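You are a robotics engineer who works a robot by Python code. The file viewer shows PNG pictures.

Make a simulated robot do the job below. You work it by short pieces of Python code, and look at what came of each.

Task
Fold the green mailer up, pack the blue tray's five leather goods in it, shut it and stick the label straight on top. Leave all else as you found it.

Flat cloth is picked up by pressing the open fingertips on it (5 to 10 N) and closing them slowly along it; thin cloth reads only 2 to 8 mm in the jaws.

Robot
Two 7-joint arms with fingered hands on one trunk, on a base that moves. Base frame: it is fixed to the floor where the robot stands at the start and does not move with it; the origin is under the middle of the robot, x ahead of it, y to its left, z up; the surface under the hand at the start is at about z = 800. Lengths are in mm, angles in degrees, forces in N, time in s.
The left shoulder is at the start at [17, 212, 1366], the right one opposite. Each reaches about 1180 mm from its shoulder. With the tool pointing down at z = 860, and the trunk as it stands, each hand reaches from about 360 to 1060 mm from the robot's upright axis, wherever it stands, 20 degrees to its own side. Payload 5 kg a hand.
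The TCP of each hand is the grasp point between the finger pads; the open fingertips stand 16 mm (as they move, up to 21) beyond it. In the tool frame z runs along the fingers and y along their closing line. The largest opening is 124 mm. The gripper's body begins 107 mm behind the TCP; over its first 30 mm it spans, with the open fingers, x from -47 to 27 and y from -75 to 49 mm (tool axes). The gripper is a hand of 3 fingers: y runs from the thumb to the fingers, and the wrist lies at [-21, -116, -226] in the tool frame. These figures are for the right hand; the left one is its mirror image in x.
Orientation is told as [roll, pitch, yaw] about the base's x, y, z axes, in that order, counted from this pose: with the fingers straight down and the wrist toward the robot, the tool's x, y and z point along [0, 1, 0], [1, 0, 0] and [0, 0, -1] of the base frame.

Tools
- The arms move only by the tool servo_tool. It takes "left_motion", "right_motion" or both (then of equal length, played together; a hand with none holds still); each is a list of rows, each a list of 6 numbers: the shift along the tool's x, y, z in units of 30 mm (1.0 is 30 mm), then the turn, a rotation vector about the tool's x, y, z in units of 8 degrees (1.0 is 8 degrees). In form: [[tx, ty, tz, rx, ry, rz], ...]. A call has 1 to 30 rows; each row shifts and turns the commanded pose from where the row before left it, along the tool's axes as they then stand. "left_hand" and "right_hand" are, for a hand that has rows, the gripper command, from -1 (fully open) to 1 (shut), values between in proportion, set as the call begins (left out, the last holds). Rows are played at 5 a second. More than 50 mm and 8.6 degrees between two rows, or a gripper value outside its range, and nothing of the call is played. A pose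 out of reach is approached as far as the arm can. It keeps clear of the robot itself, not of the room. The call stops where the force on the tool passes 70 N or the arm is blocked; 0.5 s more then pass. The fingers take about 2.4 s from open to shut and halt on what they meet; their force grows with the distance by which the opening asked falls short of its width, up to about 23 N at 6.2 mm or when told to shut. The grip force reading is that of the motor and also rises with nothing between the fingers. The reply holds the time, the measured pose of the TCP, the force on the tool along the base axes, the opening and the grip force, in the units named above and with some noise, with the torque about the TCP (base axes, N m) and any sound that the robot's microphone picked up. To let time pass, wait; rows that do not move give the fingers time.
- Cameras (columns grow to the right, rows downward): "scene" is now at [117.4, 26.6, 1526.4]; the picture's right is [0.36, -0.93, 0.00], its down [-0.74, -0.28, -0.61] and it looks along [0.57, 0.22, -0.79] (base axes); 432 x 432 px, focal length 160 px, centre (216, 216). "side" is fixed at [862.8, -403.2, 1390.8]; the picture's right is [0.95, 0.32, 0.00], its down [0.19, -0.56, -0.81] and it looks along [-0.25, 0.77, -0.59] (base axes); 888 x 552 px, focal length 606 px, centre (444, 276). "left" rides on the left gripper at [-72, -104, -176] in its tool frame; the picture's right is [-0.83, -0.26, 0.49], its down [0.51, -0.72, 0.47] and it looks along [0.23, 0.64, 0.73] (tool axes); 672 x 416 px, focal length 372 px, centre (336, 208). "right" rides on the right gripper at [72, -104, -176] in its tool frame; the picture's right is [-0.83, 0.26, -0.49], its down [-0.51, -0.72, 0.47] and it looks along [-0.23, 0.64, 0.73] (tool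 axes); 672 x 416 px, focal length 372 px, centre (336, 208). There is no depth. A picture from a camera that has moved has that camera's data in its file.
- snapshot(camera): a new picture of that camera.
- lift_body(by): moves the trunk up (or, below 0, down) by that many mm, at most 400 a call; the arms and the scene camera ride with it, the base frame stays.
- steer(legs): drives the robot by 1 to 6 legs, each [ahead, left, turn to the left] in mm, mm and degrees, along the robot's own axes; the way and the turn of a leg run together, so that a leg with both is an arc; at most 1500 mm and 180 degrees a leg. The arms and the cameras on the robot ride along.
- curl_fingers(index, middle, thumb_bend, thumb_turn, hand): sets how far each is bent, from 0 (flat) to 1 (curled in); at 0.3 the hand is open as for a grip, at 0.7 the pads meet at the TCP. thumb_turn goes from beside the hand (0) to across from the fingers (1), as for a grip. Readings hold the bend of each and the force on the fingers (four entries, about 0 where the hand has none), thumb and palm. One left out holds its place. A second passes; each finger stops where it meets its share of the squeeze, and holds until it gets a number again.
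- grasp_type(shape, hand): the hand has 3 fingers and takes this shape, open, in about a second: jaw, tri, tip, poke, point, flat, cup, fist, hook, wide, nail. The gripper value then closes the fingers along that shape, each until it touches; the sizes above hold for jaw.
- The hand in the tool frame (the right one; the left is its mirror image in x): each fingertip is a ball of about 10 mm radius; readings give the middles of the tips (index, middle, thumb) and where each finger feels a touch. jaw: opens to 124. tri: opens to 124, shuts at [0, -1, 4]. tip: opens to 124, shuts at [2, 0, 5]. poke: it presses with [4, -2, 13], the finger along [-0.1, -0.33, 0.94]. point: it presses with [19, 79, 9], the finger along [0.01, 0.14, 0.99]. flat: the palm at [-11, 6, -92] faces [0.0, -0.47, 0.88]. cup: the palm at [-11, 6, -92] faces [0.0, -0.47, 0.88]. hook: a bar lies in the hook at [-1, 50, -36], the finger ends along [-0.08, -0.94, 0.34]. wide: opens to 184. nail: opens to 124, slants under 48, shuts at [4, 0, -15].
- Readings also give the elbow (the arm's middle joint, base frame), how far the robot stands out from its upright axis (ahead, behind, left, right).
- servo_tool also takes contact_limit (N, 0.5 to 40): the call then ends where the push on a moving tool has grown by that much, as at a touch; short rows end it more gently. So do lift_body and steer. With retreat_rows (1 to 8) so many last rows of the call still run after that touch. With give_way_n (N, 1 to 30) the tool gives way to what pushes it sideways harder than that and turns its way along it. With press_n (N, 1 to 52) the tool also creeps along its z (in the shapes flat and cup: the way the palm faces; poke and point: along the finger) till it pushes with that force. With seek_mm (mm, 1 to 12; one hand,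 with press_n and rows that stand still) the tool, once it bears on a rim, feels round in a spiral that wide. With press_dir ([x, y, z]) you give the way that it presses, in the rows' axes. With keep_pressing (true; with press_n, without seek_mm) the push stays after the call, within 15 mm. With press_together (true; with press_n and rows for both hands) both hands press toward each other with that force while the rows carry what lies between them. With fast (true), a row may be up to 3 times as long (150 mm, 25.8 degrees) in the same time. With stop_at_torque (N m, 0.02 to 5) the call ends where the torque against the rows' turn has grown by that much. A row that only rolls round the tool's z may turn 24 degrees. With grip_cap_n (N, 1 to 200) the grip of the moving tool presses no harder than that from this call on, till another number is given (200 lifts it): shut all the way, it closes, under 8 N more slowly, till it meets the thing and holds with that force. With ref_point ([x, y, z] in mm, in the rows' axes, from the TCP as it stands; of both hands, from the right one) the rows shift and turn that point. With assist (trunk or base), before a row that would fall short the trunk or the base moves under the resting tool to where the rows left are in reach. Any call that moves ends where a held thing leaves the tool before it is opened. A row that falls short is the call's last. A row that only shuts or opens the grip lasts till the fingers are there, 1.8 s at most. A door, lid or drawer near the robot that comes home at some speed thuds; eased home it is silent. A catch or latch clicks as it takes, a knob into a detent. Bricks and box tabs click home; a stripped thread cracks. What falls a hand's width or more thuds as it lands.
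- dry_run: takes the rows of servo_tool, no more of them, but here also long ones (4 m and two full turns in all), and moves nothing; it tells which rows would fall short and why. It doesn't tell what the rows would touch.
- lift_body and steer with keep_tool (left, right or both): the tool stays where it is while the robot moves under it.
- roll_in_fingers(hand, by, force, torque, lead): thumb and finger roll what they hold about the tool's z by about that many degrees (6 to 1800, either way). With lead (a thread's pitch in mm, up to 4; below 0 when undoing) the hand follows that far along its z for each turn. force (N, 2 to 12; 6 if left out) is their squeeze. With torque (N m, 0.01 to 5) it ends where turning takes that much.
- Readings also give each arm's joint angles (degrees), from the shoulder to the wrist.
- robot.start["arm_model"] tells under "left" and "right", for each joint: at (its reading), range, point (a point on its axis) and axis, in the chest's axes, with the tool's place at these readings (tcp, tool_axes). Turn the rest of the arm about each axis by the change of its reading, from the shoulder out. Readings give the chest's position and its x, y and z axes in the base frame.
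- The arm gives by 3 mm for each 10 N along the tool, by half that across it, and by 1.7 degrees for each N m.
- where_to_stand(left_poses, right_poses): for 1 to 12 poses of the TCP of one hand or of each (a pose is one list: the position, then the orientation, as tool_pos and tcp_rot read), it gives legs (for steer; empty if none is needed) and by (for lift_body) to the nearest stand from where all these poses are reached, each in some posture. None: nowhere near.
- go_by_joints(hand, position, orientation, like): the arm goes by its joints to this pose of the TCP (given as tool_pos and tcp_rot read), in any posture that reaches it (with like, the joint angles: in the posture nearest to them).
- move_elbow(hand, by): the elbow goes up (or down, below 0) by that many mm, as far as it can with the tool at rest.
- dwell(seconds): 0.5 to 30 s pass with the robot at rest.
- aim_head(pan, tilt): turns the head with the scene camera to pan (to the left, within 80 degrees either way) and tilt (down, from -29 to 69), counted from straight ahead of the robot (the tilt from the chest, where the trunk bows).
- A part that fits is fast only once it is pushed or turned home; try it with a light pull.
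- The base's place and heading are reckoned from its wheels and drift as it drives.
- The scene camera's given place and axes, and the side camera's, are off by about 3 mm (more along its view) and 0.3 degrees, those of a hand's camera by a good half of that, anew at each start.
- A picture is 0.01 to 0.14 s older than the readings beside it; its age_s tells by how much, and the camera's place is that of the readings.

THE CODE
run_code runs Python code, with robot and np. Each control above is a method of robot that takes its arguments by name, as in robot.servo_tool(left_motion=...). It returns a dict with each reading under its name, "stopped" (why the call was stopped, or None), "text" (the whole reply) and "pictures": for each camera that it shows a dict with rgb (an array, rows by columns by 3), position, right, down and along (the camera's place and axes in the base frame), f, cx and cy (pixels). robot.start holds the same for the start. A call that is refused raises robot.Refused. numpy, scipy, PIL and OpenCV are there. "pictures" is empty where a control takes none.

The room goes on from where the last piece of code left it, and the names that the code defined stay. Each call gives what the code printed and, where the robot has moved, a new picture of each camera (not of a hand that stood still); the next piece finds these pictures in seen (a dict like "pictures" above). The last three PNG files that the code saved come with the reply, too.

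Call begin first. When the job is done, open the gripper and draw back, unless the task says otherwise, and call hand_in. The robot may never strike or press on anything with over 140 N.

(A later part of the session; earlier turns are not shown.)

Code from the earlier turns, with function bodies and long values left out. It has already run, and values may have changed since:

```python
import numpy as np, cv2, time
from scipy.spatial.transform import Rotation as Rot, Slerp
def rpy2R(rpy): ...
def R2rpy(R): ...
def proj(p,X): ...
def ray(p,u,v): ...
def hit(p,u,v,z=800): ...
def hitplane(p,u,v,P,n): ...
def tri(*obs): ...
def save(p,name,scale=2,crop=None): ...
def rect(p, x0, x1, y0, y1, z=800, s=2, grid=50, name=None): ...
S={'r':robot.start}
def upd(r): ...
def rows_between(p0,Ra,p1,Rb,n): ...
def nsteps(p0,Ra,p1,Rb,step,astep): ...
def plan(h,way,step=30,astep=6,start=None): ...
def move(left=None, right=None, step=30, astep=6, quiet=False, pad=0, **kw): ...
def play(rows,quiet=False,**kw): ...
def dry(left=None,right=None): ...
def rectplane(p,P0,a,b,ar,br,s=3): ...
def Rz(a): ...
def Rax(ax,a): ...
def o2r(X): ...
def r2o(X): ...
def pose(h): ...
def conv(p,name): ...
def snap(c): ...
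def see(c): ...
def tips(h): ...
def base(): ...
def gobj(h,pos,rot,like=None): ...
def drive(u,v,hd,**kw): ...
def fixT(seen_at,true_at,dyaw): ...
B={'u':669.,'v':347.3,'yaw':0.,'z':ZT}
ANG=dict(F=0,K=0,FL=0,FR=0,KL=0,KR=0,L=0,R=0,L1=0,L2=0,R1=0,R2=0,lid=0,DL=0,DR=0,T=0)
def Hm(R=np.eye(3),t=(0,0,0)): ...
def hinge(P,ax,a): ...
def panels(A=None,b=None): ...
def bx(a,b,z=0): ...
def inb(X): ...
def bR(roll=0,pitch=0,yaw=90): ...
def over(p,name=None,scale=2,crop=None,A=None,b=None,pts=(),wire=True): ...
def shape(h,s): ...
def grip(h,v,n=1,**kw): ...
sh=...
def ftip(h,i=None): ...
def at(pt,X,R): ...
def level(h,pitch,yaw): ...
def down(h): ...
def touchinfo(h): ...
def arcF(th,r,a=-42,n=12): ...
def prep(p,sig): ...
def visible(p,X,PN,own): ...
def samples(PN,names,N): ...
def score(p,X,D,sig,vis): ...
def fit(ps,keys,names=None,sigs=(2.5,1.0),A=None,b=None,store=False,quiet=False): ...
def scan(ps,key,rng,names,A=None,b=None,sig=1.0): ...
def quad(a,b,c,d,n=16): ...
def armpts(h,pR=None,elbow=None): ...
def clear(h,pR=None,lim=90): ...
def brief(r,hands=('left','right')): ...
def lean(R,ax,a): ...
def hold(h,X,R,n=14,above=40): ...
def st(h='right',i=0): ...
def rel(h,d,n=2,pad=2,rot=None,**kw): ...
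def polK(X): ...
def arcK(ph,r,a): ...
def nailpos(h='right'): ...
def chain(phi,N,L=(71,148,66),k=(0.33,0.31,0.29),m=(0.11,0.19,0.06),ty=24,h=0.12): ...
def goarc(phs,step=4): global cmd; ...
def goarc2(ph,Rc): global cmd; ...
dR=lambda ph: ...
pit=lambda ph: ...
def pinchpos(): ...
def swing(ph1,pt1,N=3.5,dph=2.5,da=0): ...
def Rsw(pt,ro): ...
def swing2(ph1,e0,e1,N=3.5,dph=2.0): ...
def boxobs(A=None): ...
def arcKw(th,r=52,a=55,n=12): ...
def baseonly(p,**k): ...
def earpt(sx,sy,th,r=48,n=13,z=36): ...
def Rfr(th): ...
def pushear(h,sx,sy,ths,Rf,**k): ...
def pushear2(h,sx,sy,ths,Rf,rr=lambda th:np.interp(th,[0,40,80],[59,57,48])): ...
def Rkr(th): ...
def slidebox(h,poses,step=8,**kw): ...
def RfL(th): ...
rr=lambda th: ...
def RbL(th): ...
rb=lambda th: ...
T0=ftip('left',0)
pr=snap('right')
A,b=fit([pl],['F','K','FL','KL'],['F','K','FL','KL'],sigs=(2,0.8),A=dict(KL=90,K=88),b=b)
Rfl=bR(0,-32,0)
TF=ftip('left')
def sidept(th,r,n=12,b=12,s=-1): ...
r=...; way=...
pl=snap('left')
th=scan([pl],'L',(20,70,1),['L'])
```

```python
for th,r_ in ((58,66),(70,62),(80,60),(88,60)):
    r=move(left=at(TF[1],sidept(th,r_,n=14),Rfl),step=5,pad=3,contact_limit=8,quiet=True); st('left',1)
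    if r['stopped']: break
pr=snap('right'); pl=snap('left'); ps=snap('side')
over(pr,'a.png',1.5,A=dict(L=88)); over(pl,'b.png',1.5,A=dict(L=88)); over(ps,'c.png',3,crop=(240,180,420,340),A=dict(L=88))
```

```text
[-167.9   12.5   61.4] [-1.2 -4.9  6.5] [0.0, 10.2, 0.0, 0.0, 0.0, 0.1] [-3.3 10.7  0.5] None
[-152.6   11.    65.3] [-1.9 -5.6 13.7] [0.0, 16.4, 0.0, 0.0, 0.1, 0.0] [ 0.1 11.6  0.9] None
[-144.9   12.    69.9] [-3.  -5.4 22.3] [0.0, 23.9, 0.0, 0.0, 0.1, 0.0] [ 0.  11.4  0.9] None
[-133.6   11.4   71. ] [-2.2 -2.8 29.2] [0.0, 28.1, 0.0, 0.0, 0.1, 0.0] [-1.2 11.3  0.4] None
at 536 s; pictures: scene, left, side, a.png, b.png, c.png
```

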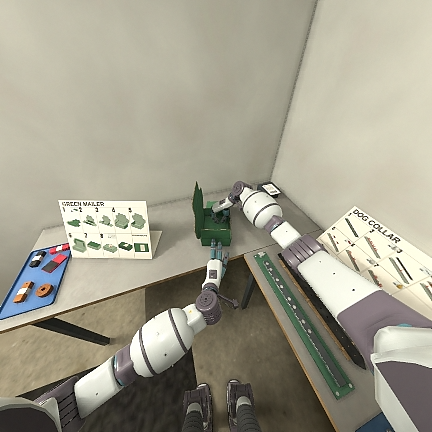

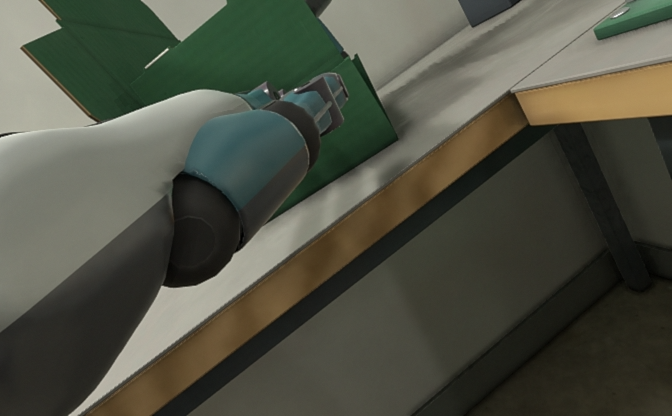

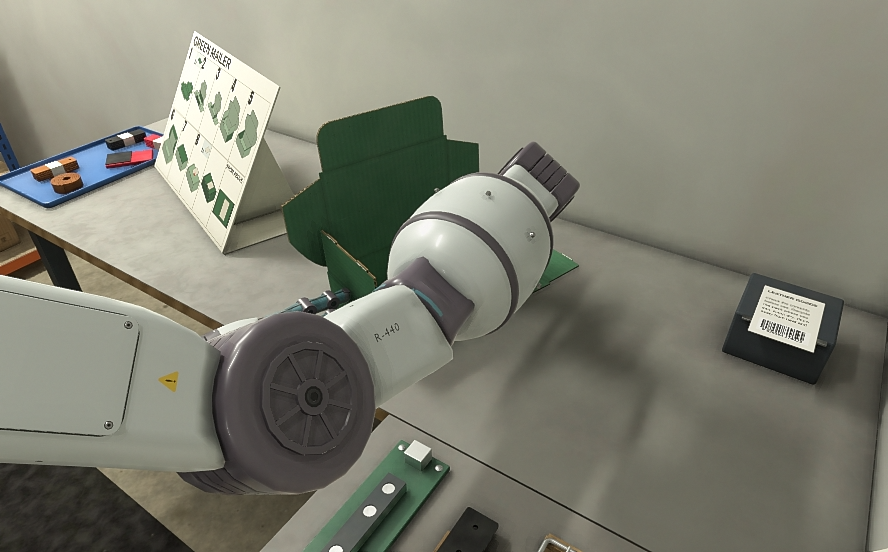

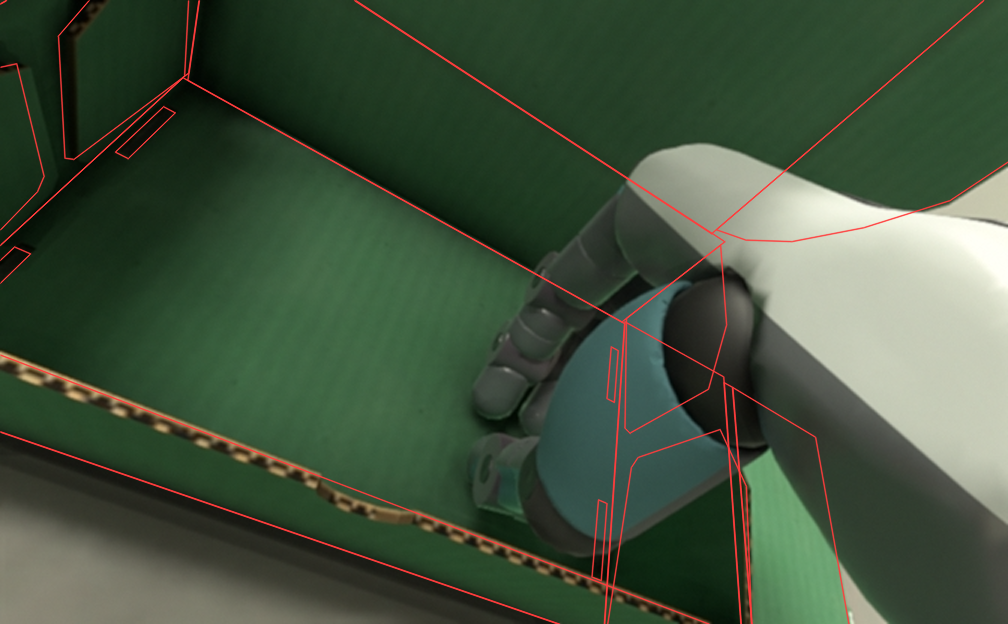

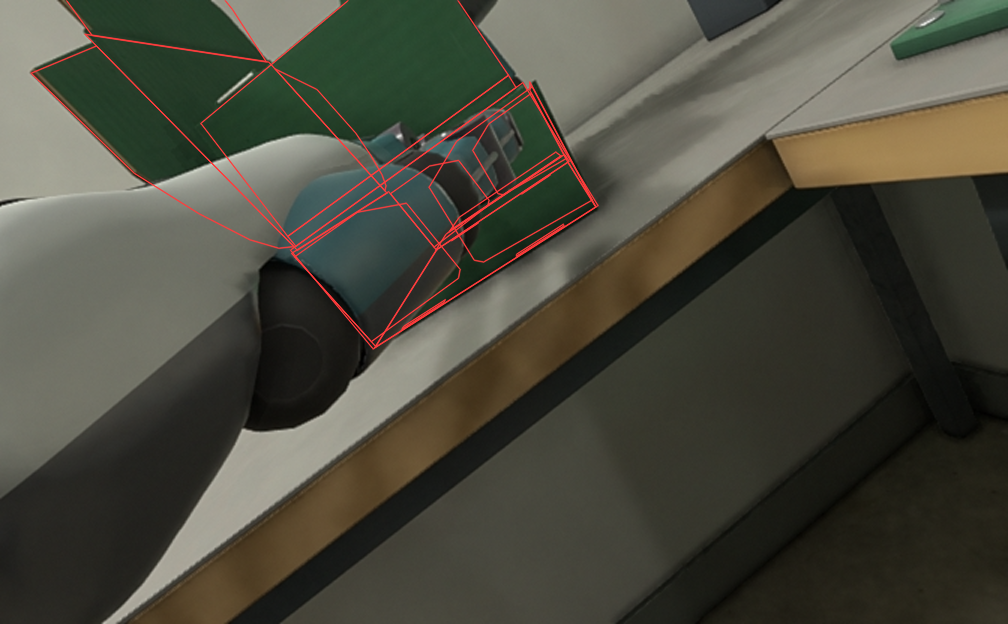

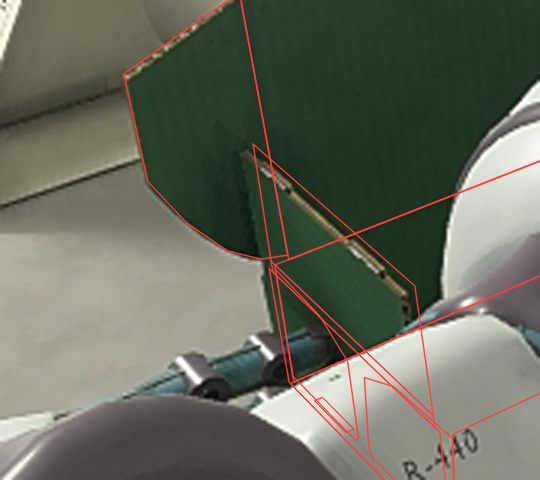

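```python
r=move(left=at(TF[1],sidept(88,73,n=14),Rfl),step=5,pad=3,quiet=True); st('left',1)
way=[at(TF[1],sidept(th,73,n=14),Rfl) for th in (78,68,58,48)]+[at(TF[1],sidept(48,73,n=26),Rfl)]
r=play({'left':plan('left',way,step=7)+[[0]*6]*2},contact_limit=40); st('left',1); brief(r,('right',))
pl=snap('left'); ps=snap('side')
A,b=fit([pl,ps],['L','L1'],['L','L1','L2'],sigs=(3,1),A=dict(L=55))
over(pl,'b.png',1.5,A=A); over(ps,'c.png',3,crop=(240,180,420,340),A=A)
```

```text
[-129.2   12.3   70.8] [-1.  -1.7 23.4] [0.0, 24.0, 0.0, 0.1, 0.1, 0.0] [-0.9 11.5  0.8] None
t=541.5 stopped=None
  left: pos=[417.6, 158.2, 740.0] rot=[-0.5, -26.7, 70.6] F=[0.0, 0.1, 0.1] gap=118.9 ff=[0.1, 0.0, 0.0, 0.0, 0.1, 0.0] J=[14, 28, -62, 113, -44, -62, 76] elb=[-105, -127, 926]
[-183.1   14.4   17.2] [0.  0.1 0.1] [0.1, 0.0, 0.0, 0.0, 0.1, 0.0] None None
t=541.5 stopped=None
  right: pos=[552.4, 475.6, 817.5] rot=[0.1, -0.3, 155.1] F=[0.7, -0.4, 19.9] gap=15.8 ff=[7.2, 0.2, 0.0, 0.0, 13.8, 0.1] J=[59, 15, -37, 54, 70, -73, -66] elb=[682, 5, 1072]
   near right ['knuck-box:47']
fit ['left', 'side'] {'L': 52.2, 'L1': -2.6} 141
at 542 s; pictures: scene, left, side, b.png, c.png
```

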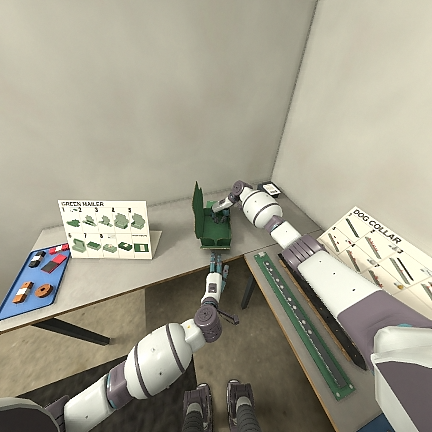

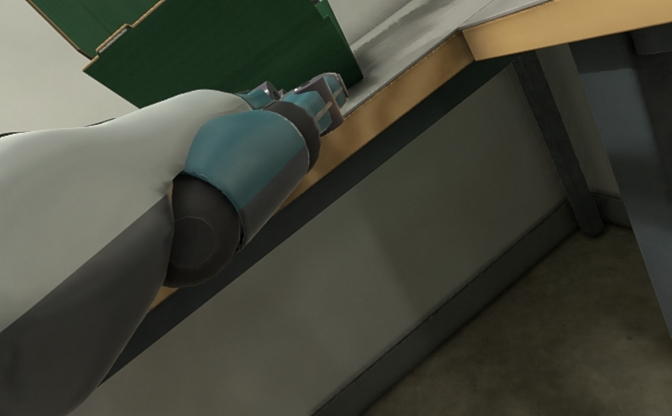

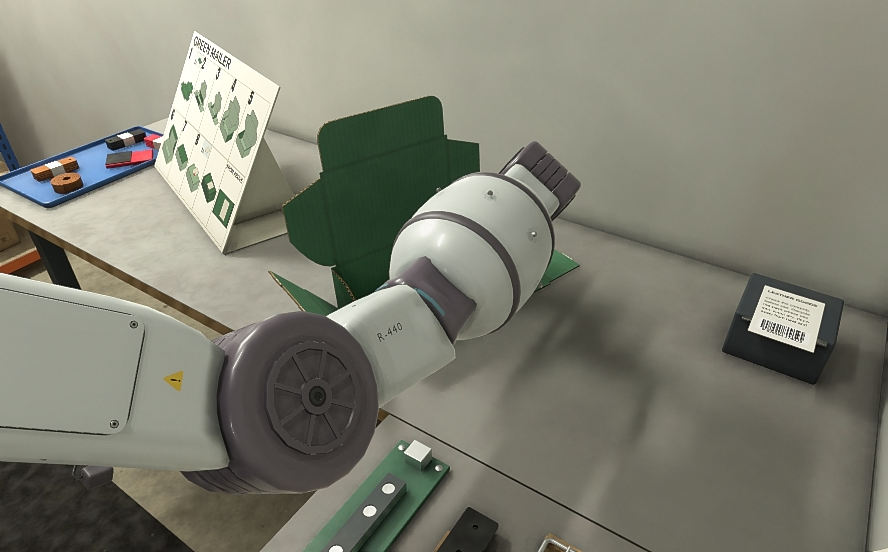

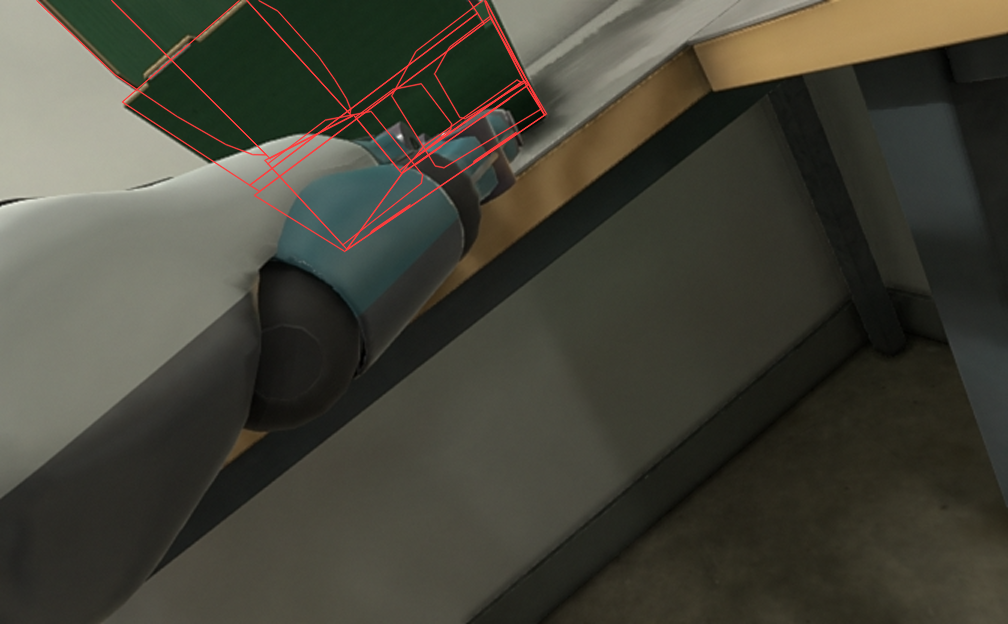

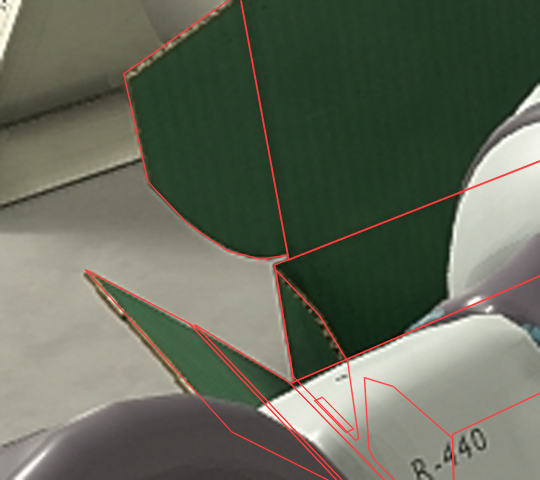

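```python
ANG.update(L=51); boxobs()
open('lib9.py','w').write('''
CMD={}
def go(h,way,step=8,astep=4,pad=2,val=None,fresh=False,show=True,**kw):
    if isinstance(way,tuple): way=[way]
    way=[(np.array(w[0],float),rpy2R(w[1]) if np.ndim(w[1])==1 else w[1])+tuple(w[2:]) for w in way]
    s=CMD.get(h); p,R=pose(h)
    if fresh or s is None or np.linalg.norm(s[0]-p)>18 or np.degrees(Rot.from_matrix(s[1].T@R).magnitude())>7: s=(p,R)
    if val is not None: kw[h+'_hand']=float(np.clip(val,-1,1))
    r=play({h:plan(h,way,step=step,astep=astep,start=s)+[[0]*6]*pad},quiet=True,**kw)
    CMD[h]=None if (r['stopped'] or 'press_n' in kw) else way[-1][:2]
    if show: sh(h)
    return r
def sh(h):
    r=S['r']; F=(S['TR']@r.get(h+'_mean force',r[h+'_ft_force']))@Rz(B['yaw'])
    print(h[0],'tips',inb(tips(h)).round(1).tolist(),'Fbox',F.round(1).tolist(),'ff',r[h+'_finger forces'],'gap',r[h+'_finger_gap'],r['stopped'] or '')
    for l in r['text'].split('\\n'):
        if any(w in l for w in ('reach','sound','heard','click','thud','microphone','short')): print('  !!',l)
def gval(gap): return (62.3-gap)/63.
def sidefinger(th,ph,d=50,n=12):
    dr=lambda t:np.array([-np.cos(np.radians(t)),np.sin(np.radians(t))]); nr=lambda t:np.array([-np.sin(np.radians(t)),-np.cos(np.radians(t))])
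    return np.array([-0.5,-1.5])+72.8*dr(th)+6.7*dr(th+ph/2)+d*dr(th+ph)+n*nr(th+ph)
def jawpose(h,s,f,t=None,pitch=None,D=None,b=0):
    f=np.array(f,float)
    if t is None: t=f-D*np.array([np.cos(np.radians(-pitch)),np.sin(np.radians(-pitch))])
    t=np.array(t,float); D=np.linalg.norm(f-t); pitch=-np.degrees(np.arctan2(*(f-t)[::-1])); gap=D-20
    R=bR(0,pitch,0 if s<0 else 180); m=(f+t)/2; z0=4+4*np.sin(np.pi*np.clip(gap,0,124)/124)
    return at([3 if h=='left' else -3,0,z0],bx(s*(117.5-m[0]),b,m[1]),R),gap,pitch
''')
exec(open('lib9.py').read())
r=go('left',at(TF[1],bx(-300,12,30),Rfl),step=25,fresh=True)
r=go('left',(bx(-345,0,60),bR(0,-62,0)),step=30,astep=6)
shape('left','jaw'); grip('left',gval(76),7); print(ftip('left'))
w,g,p_=jawpose('left',-1,sidefinger(51,0,n=25),pitch=-62,D=96)
W=[jawpose('left',-1,sidefinger(90,ph),t=(-12.5,35)) for ph in (45,90,135)]
dry(left=[w]+[x[0] for x in W]); print([(round(x[1]),round(x[2])) for x in W])
```

```text
l tips [[-313.1, -19.2, 28.2], [-298.9, 12.5, 29.9], [-370.2, -53.8, 26.1]] Fbox [-0.2, 0.1, 0.2] ff [0.0, 0.1, 0.1, 0.0, 0.0, 0.0] gap 118.9 
l tips [[-314.4, -17.0, 176.9], [-302.9, 14.7, 185.5], [-362.9, -51.6, 146.7]] Fbox [0.0, 0.3, 0.8] ff [0.1, 0.0, 0.1, 0.1, 0.0, 0.0] gap 118.9 
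t=548.7 stopped=None
  left: pos=[397.5, 107.6, 861.7] rot=[0.1, -61.7, 69.9] F=[0.2, -0.0, 0.1] gap=75.6 ff=[0.0, 0.0, 0.1, 0.1, 0.0, 0.0] J=[9, 32, -69, 116, -92, -66, 99] elb=[-146, -164, 942]
[[ -8.2  46.2   5.2]
 [ 14.9  48.3   4.8]
 [ -0.3 -47.7   4.7]]
every row is in reach
left fingertips at the last pose, as now bent (base frame): [[605.0, 222.0, 857.0], [587.0, 236.0, 858.0], [543.0, 151.0, 840.0]]
[(76, -64), (65, -38), (43, -11)]
at 549 s; pictures: scene, left, side
```

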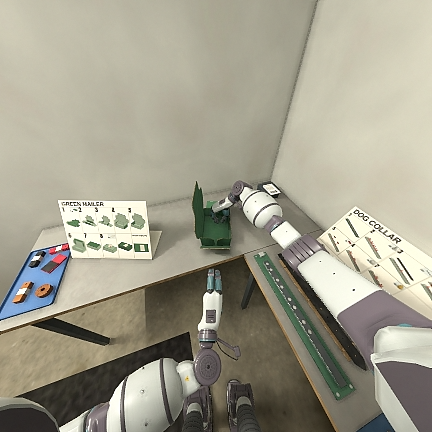

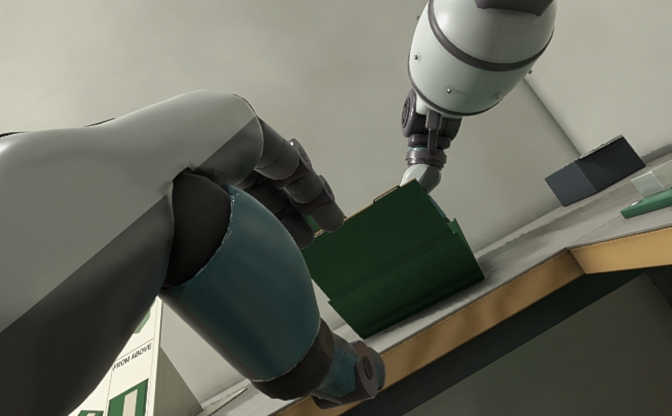

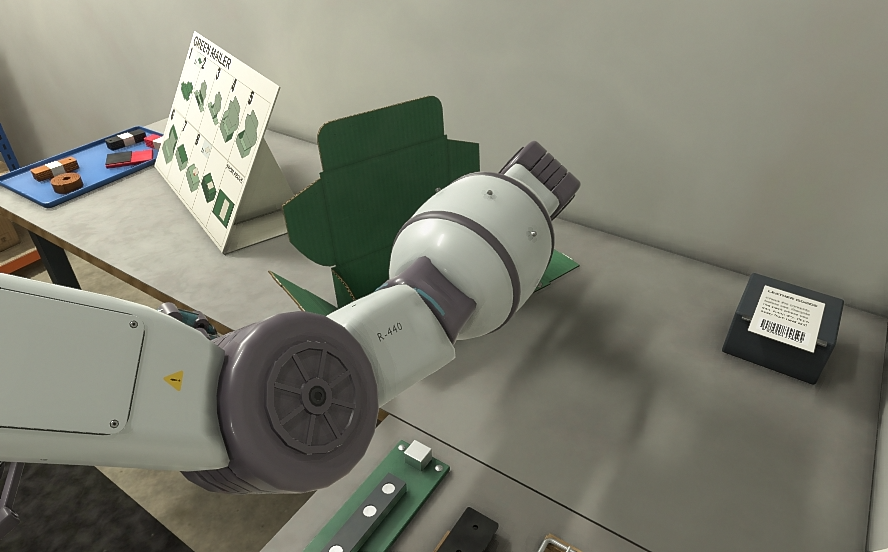

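```python
J=lambda th,ph,n=12,pitch=-62:jawpose('left',-1,sidefinger(th,ph,n=n),pitch=pitch,D=96)[0]
r=go('left',J(51,0,25),step=15,fresh=True,contact_limit=4)
for th,ph in ((56,6),(66,20),(78,28),(88,32)):
    if r['stopped']: break
    r=go('left',J(th,ph),step=7,contact_limit=8,pad=3)
pl=snap('left'); ps=snap('side')
A,b=fit([pl,ps],['L','L1','L2'],['L','L1','L2'],sigs=(3,1),A=dict(L=86,L1=16,L2=16))
over(pl,'b.png',1.5,A=A); over(ps,'c.png',3,crop=(240,180,420,340),A=A)
```

```text
l tips [[-221.1, -9.3, 83.8], [-220.5, 13.8, 85.9], [-265.6, -1.4, 1.2]] Fbox [-0.1, 0.3, -0.1] ff [0.0, 0.1, 0.0, 0.1, 0.0, 0.0] gap 75.6 
l tips [[-200.2, -9.2, 104.3], [-199.5, 13.9, 106.4], [-244.7, -1.3, 21.7]] Fbox [0.2, -0.1, -0.2] ff [0.1, 0.1, 0.0, 0.1, 0.1, 0.0] gap 75.6 
l tips [[-167.9, -9.3, 122.2], [-167.3, 13.8, 124.3], [-212.4, -1.3, 39.6]] Fbox [-0.1, 0.1, 0.0] ff [0.2, 0.0, 0.1, 0.0, 0.0, 0.0] gap 75.5 
l tips [[-135.5, -11.6, 128.8], [-134.9, 11.5, 130.9], [-180.0, -3.6, 46.2]] Fbox [-0.7, -0.0, -0.5] ff [0.4, 0.0, 0.0, 0.0, 0.1, 0.1] gap 75.7 
l tips [[-107.7, -9.9, 130.5], [-107.3, 12.5, 130.7], [-152.0, -2.6, 45.8]] Fbox [-1.3, -0.1, -0.0] ff [1.5, 0.1, 0.0, 0.0, 0.0, 0.0] gap 75.9 
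fit ['left', 'side'] {'L': 86.5, 'L1': -1.3, 'L2': 30.7} 146
at 561 s; pictures: scene, left, side, b.png, c.png
```

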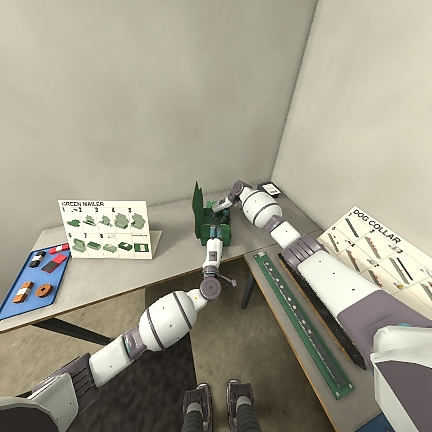

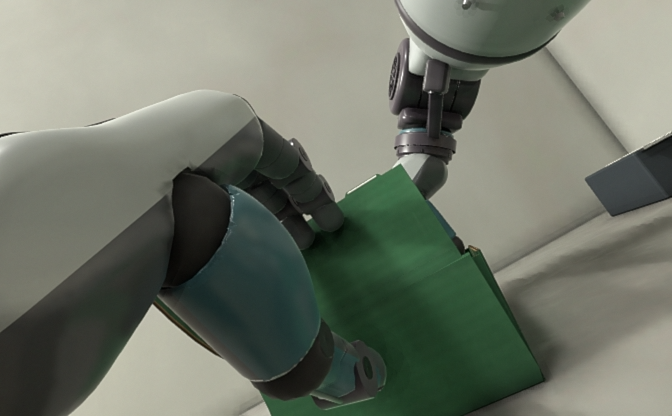

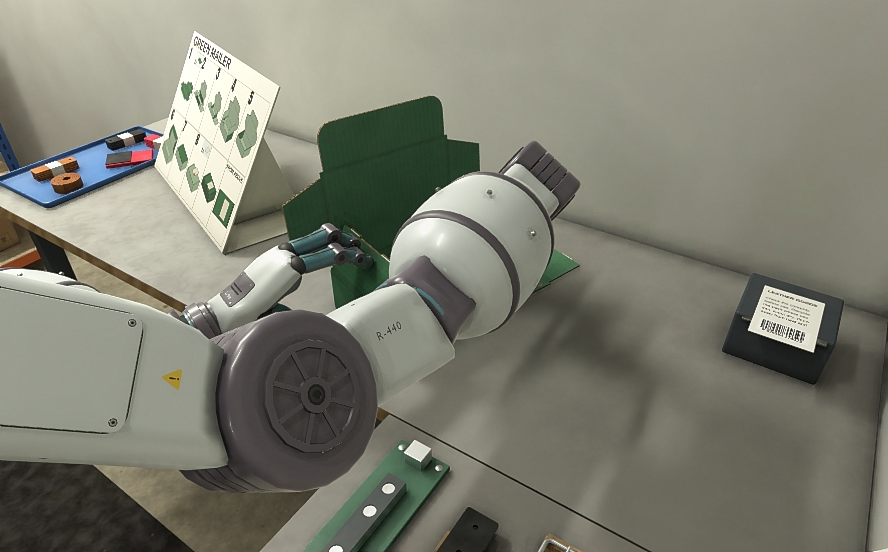

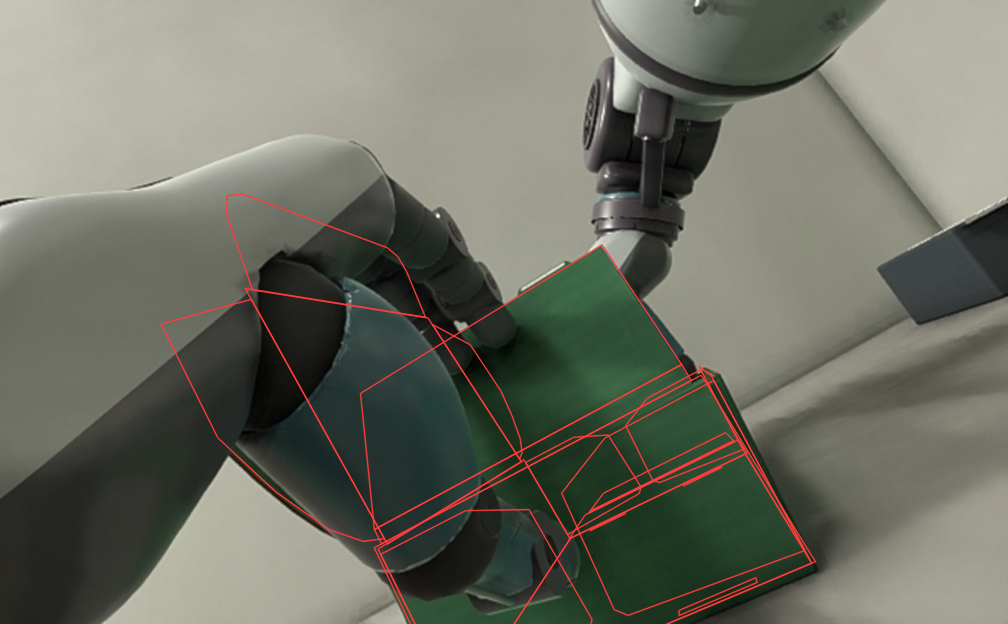

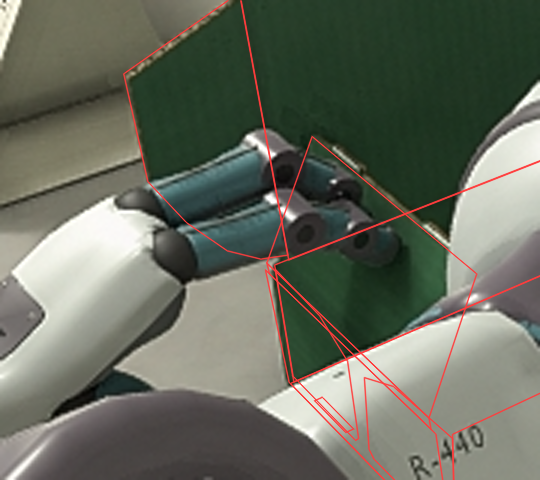

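```python
def rollstep(h,s,ph,d=50,n=11,t=(-13,35),**kw):
    w,g,p_=jawpose(h,s,sidefinger(90,ph,d=d,n=n),t=t)
    r=go(h,w,step=5,astep=3,val=gval(g),pad=3,contact_limit=8,**kw); return r
for ph in (45,60,75,90):
    r=rollstep('left',-1,ph)
    if r['stopped']: break
pl=snap('left'); ps=snap('side'); pr=snap('right')
A=dict(L=89,L1=45,L2=45)
over(pl,'b.png',1.5,A=A); over(ps,'c.png',3,crop=(240,180,420,340),A=A); over(pr,'a.png',1.5,A=A)
```

```text
l tips [[-90.5, -11.1, 123.0], [-90.5, 12.4, 124.2], [-133.1, -3.2, 38.6]] Fbox [-2.1, -0.1, 0.9] ff [0.0, 2.1, 0.0, 0.0, 0.0, 0.1] gap 75.8 
l tips [[-80.2, -9.7, 115.6], [-81.3, 13.7, 114.2], [-134.3, -1.7, 38.0]] Fbox [-1.6, 0.0, 0.9] ff [0.0, 1.7, 0.1, 0.0, 0.0, 0.0] gap 73.9 
l tips [[-72.7, -9.9, 103.8], [-71.0, 12.9, 104.9], [-135.1, -1.8, 38.7]] Fbox [-1.4, 0.0, 1.1] ff [0.0, 2.0, 0.0, 0.0, 0.0, 0.0] gap 70.0 
l tips [[-66.2, -10.7, 92.3], [-65.5, 12.3, 93.0], [-135.3, -4.1, 40.5]] Fbox [-1.2, 0.1, 1.2] ff [0.0, 1.8, 0.0, 0.0, 0.0, 0.0] gap 65.4
at 568 s; pictures: scene, left, side, b.png, c.png, a.png
```

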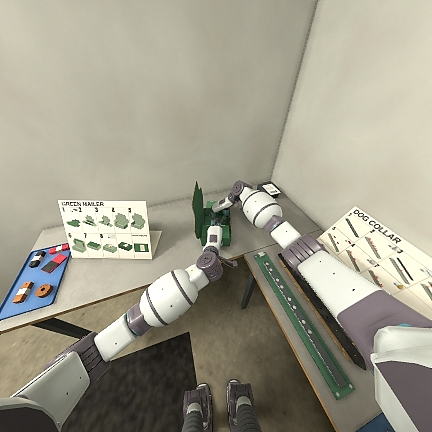

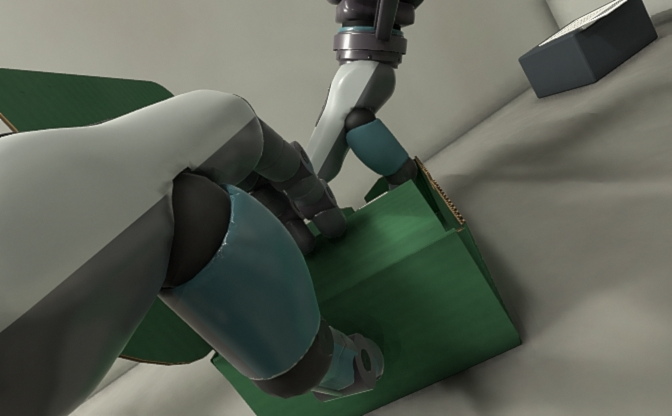

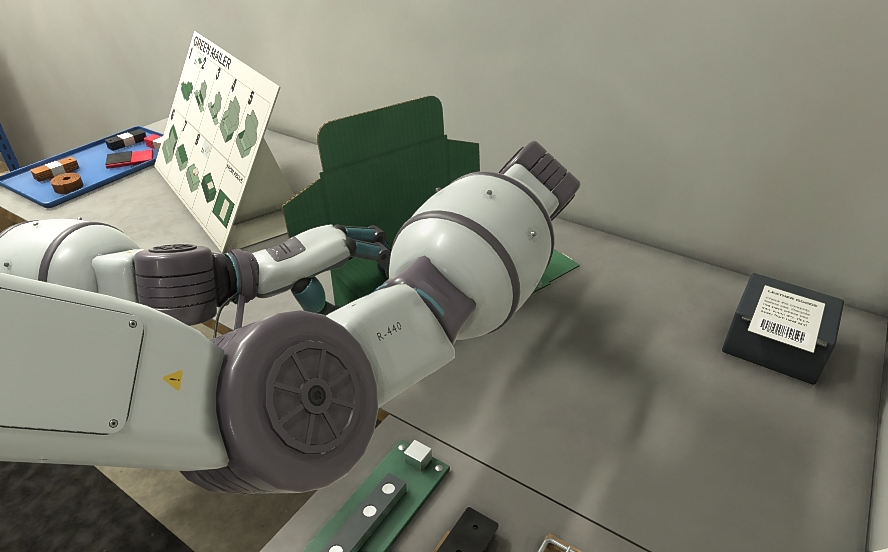

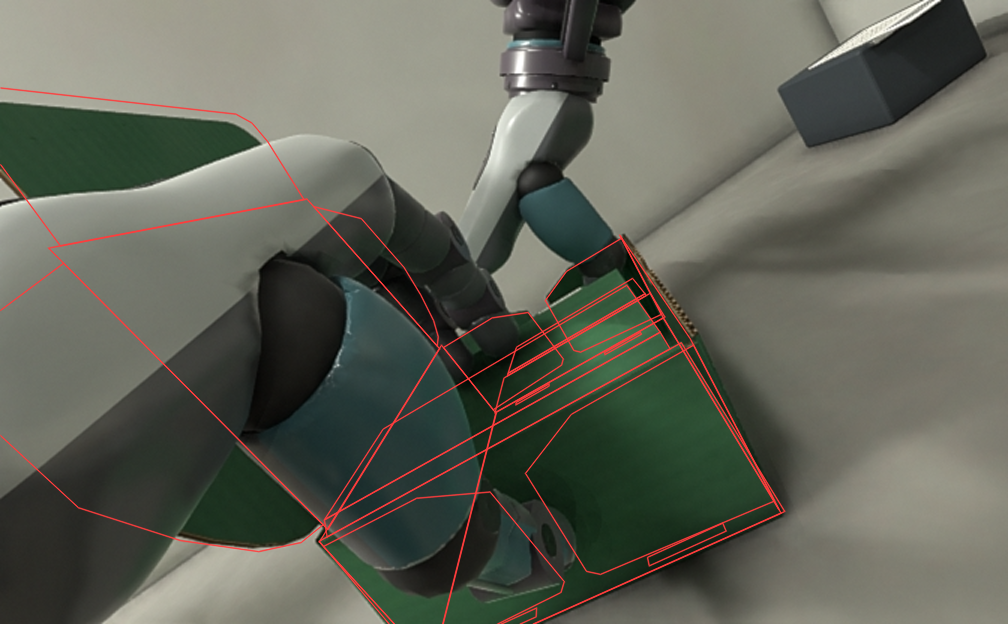

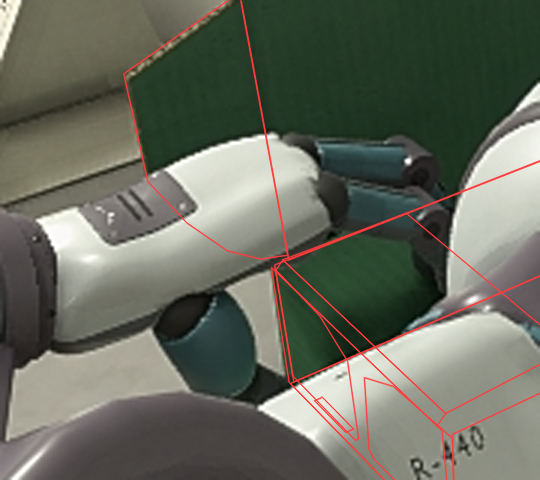

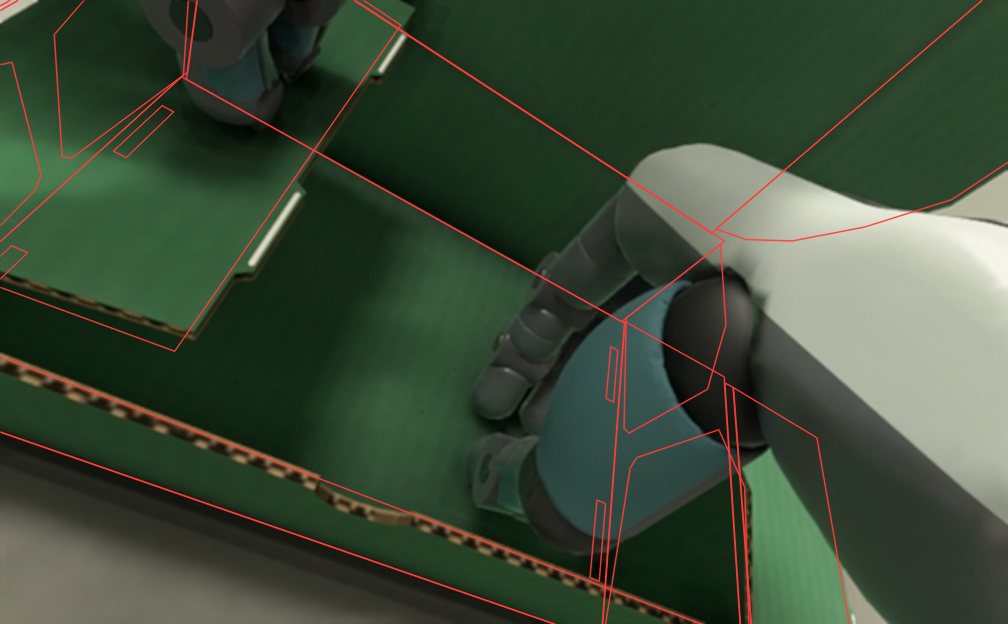

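```python
for ph,d,zt in ((105,50,35),(120,49,34),(135,48,33),(150,46,32),(162,45,31)):
    r=rollstep('left',-1,ph,d=d,t=(-12,zt))
    if r['stopped']: break
pl=snap('left'); ps=snap('side'); pr=snap('right')
A=dict(L=89,L1=80,L2=80)
over(pl,'b.png',1.5,A=A); over(pr,'a.png',1.5,A=A)
```

```text
l tips [[-63.5, -10.1, 76.3], [-63.6, 13.1, 76.2], [-133.8, -1.9, 38.4]] Fbox [0.5, 0.1, 1.7] ff [0.0, 1.7, 0.1, 0.0, 0.1, 0.1] gap 58.0 
l tips [[-67.2, -9.7, 61.5], [-67.3, 14.4, 61.3], [-130.6, -2.3, 38.9]] Fbox [-0.5, -0.1, 1.4] ff [0.0, 1.6, 0.0, 0.0, 0.3, 0.1] gap 47.5 
l tips [[-72.8, -10.5, 52.5], [-71.9, 14.0, 52.4], [-128.5, -1.9, 40.1]] Fbox [-0.1, 0.4, 0.8] ff [1.3, 1.1, 0.0, 0.0, 1.6, 0.0] gap 39.8 
l tips [[-80.7, -9.9, 42.9], [-79.8, 14.4, 41.6], [-127.7, -1.4, 37.1]] Fbox [0.0, -0.8, 4.2] ff [1.9, 1.6, 0.0, 0.1, 4.8, 0.1] gap 31.0 
l tips [[-89.4, -10.6, 36.6], [-89.7, 14.0, 36.3], [-127.5, -1.5, 37.0]] Fbox [-3.2, 0.8, 4.2] ff [3.1, 1.7, 0.0, 0.0, 7.6, 0.0] gap 24.4
at 576 s; pictures: scene, left, side, b.png, a.png
```

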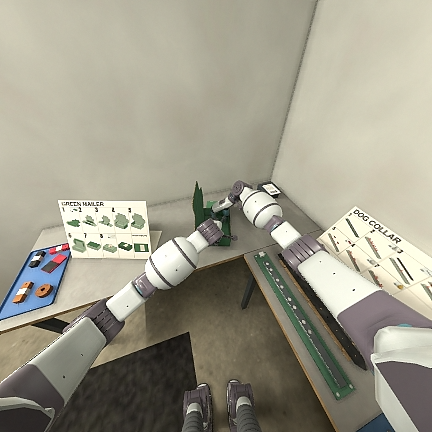

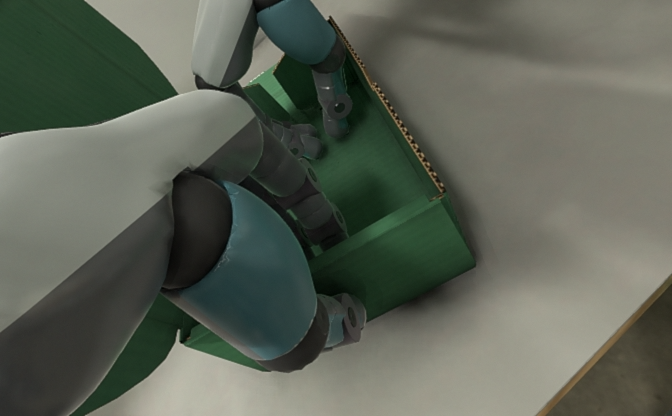

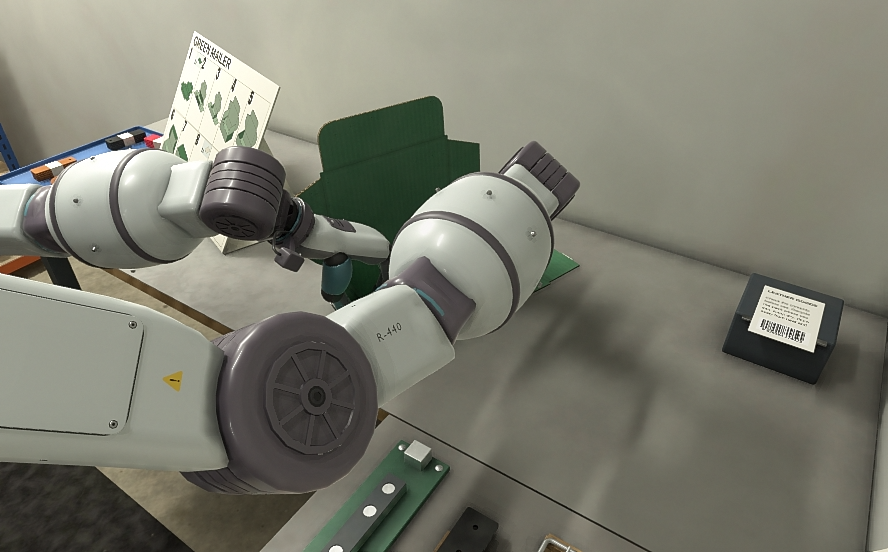

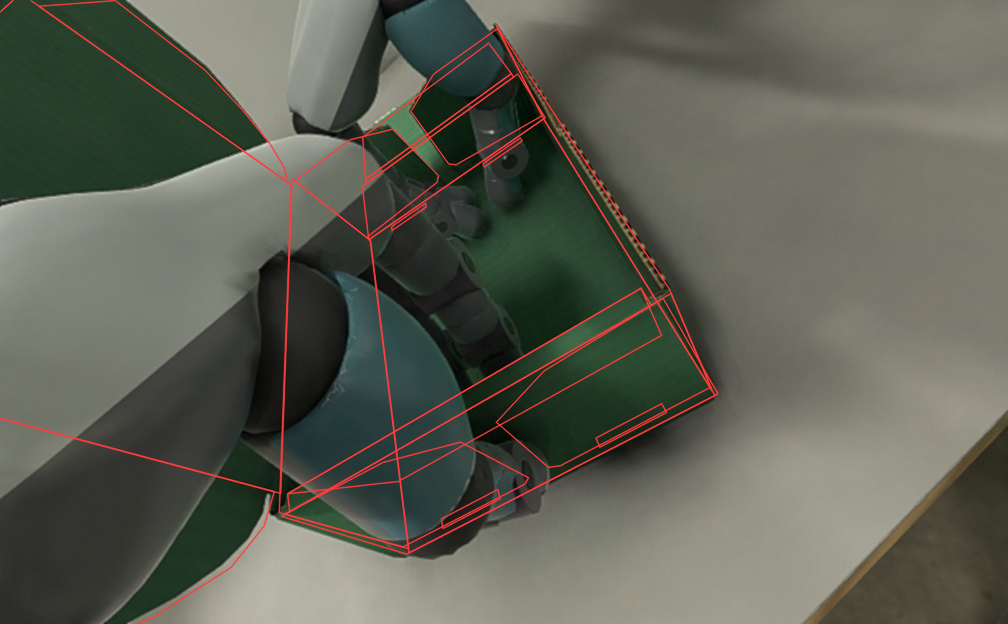

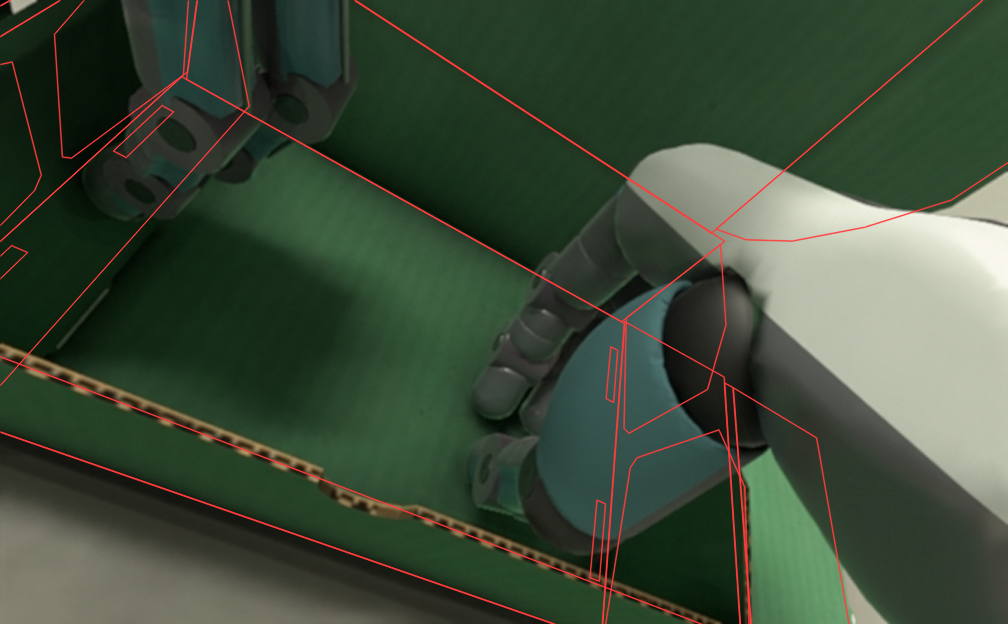

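```python
w=at([3,0,5],bx(-112,0,33),bR(0,0,0))
r=go('left',w,step=2,val=gval(15),pad=4,contact_limit=10)
print(r['text'][:0]); pr=snap('right'); save(pr,'a.png',3,crop=(0,60,240,300))
w=at([3,0,5],bx(-115,0,33),bR(0,0,0))
r=go('left',w,step=1.5,val=1,pad=6,contact_limit=12)
pr=snap('right'); save(pr,'b.png',3,crop=(0,60,240,300))
print(r['text'])
```

```text
l tips [[-91.6, -10.1, 34.9], [-92.1, 12.8, 35.0], [-128.0, -2.3, 36.6]] Fbox [2.9, -0.4, 2.3] ff [11.0, 6.7, 0.0, 0.0, 14.1, 0.0] gap 20.3 

l tips [[-92.6, -11.1, 34.4], [-92.9, 13.3, 35.3], [-128.8, -2.2, 36.9]] Fbox [8.0, -0.8, 0.8] ff [15.5, 9.0, 0.1, 0.0, 15.7, 0.0] gap 20.3 
time_s: 579.9
left_tool_pos: [564.6, 179.1, 841.8]
left_tcp_rot: [-0.3, -0.7, 53.7]
left_ft_force: [6.1, 5.2, 0.6]
left_mean force: [5.37, 5.97, 0.79]
left_moment: [0.23, -0.18, -0.03]
left_finger_gap: 20.3
left_finger_force: 23.6
left_shape: jaw
left_bend: [0.65, 0.64, 0.64, 1.0]
left_finger forces: [15.5, 9.0, 0.1, 0.0, 15.7, 0.0]
left_fingertips: [[-8.2, 19.0, 4.7], [16.2, 18.6, 3.6], [0.6, -17.2, 1.7]]
left_touch: [[-7.4, 12.1, 5.8], [16.2, 11.6, 7.4], [-0.1, -8.5, 1.4]]
left_joint angles: [41.6, 18.9, -52.7, 102.7, 8.2, -80.4, 49.3]
left_elbow: [44.4, 53.9, 977.6]
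right_tool_pos: [676.8, 303.0, 817.6]
right_tcp_rot: [0.2, 0.0, 139.0]
right_ft_force: [-0.6, 0.2, 19.0]
right_mean force: [-0.15, -0.42, 20.37]
right_still pressing with: 20
right_moment: [-0.21, -0.01, 0.03]
right_finger_gap: 15.8
right_finger_force: 1.2
right_shape: jaw
right_bend: [0.69, 0.66, 0.65, 1.0]
right_finger forces: [6.2, 0.1, 0.0, 0.1, 13.1, 0.0]
right_fingertips: [[8.5, 13.3, 3.5], [-15.5, 15.9, 3.5], [0.1, -14.2, 2.2]]
right_touch: [[13.2, 13.9, 14.1], -, [4.3, -16.3, 14.8]]
right_joint angles: [58.5, 15.5, -37.4, 54.0, 69.8, -73.3, -65.8]
right_elbow: [668.7, -183.9, 1068.5]
left joints allow a turn about the tool's z of: [210.0, -40.0]
trunk travel left (down, up): [-546.0, 17.0]
robot x, y, heading: [200.9, -355.3, 59.5]
stands out: [863.0, 260.0, 426.0, 410.0]
chest position: [198.4, -354.8, 1367.0]
chest axes: [[0.4961, 0.8475, -0.1886], [-0.863, 0.5052, -0.0001], [0.0952, 0.1628, 0.9821]]
head pan, tilt: [-4.9, 44.9]
at 580 s; pictures: scene, left, side, a.png, b.png
```

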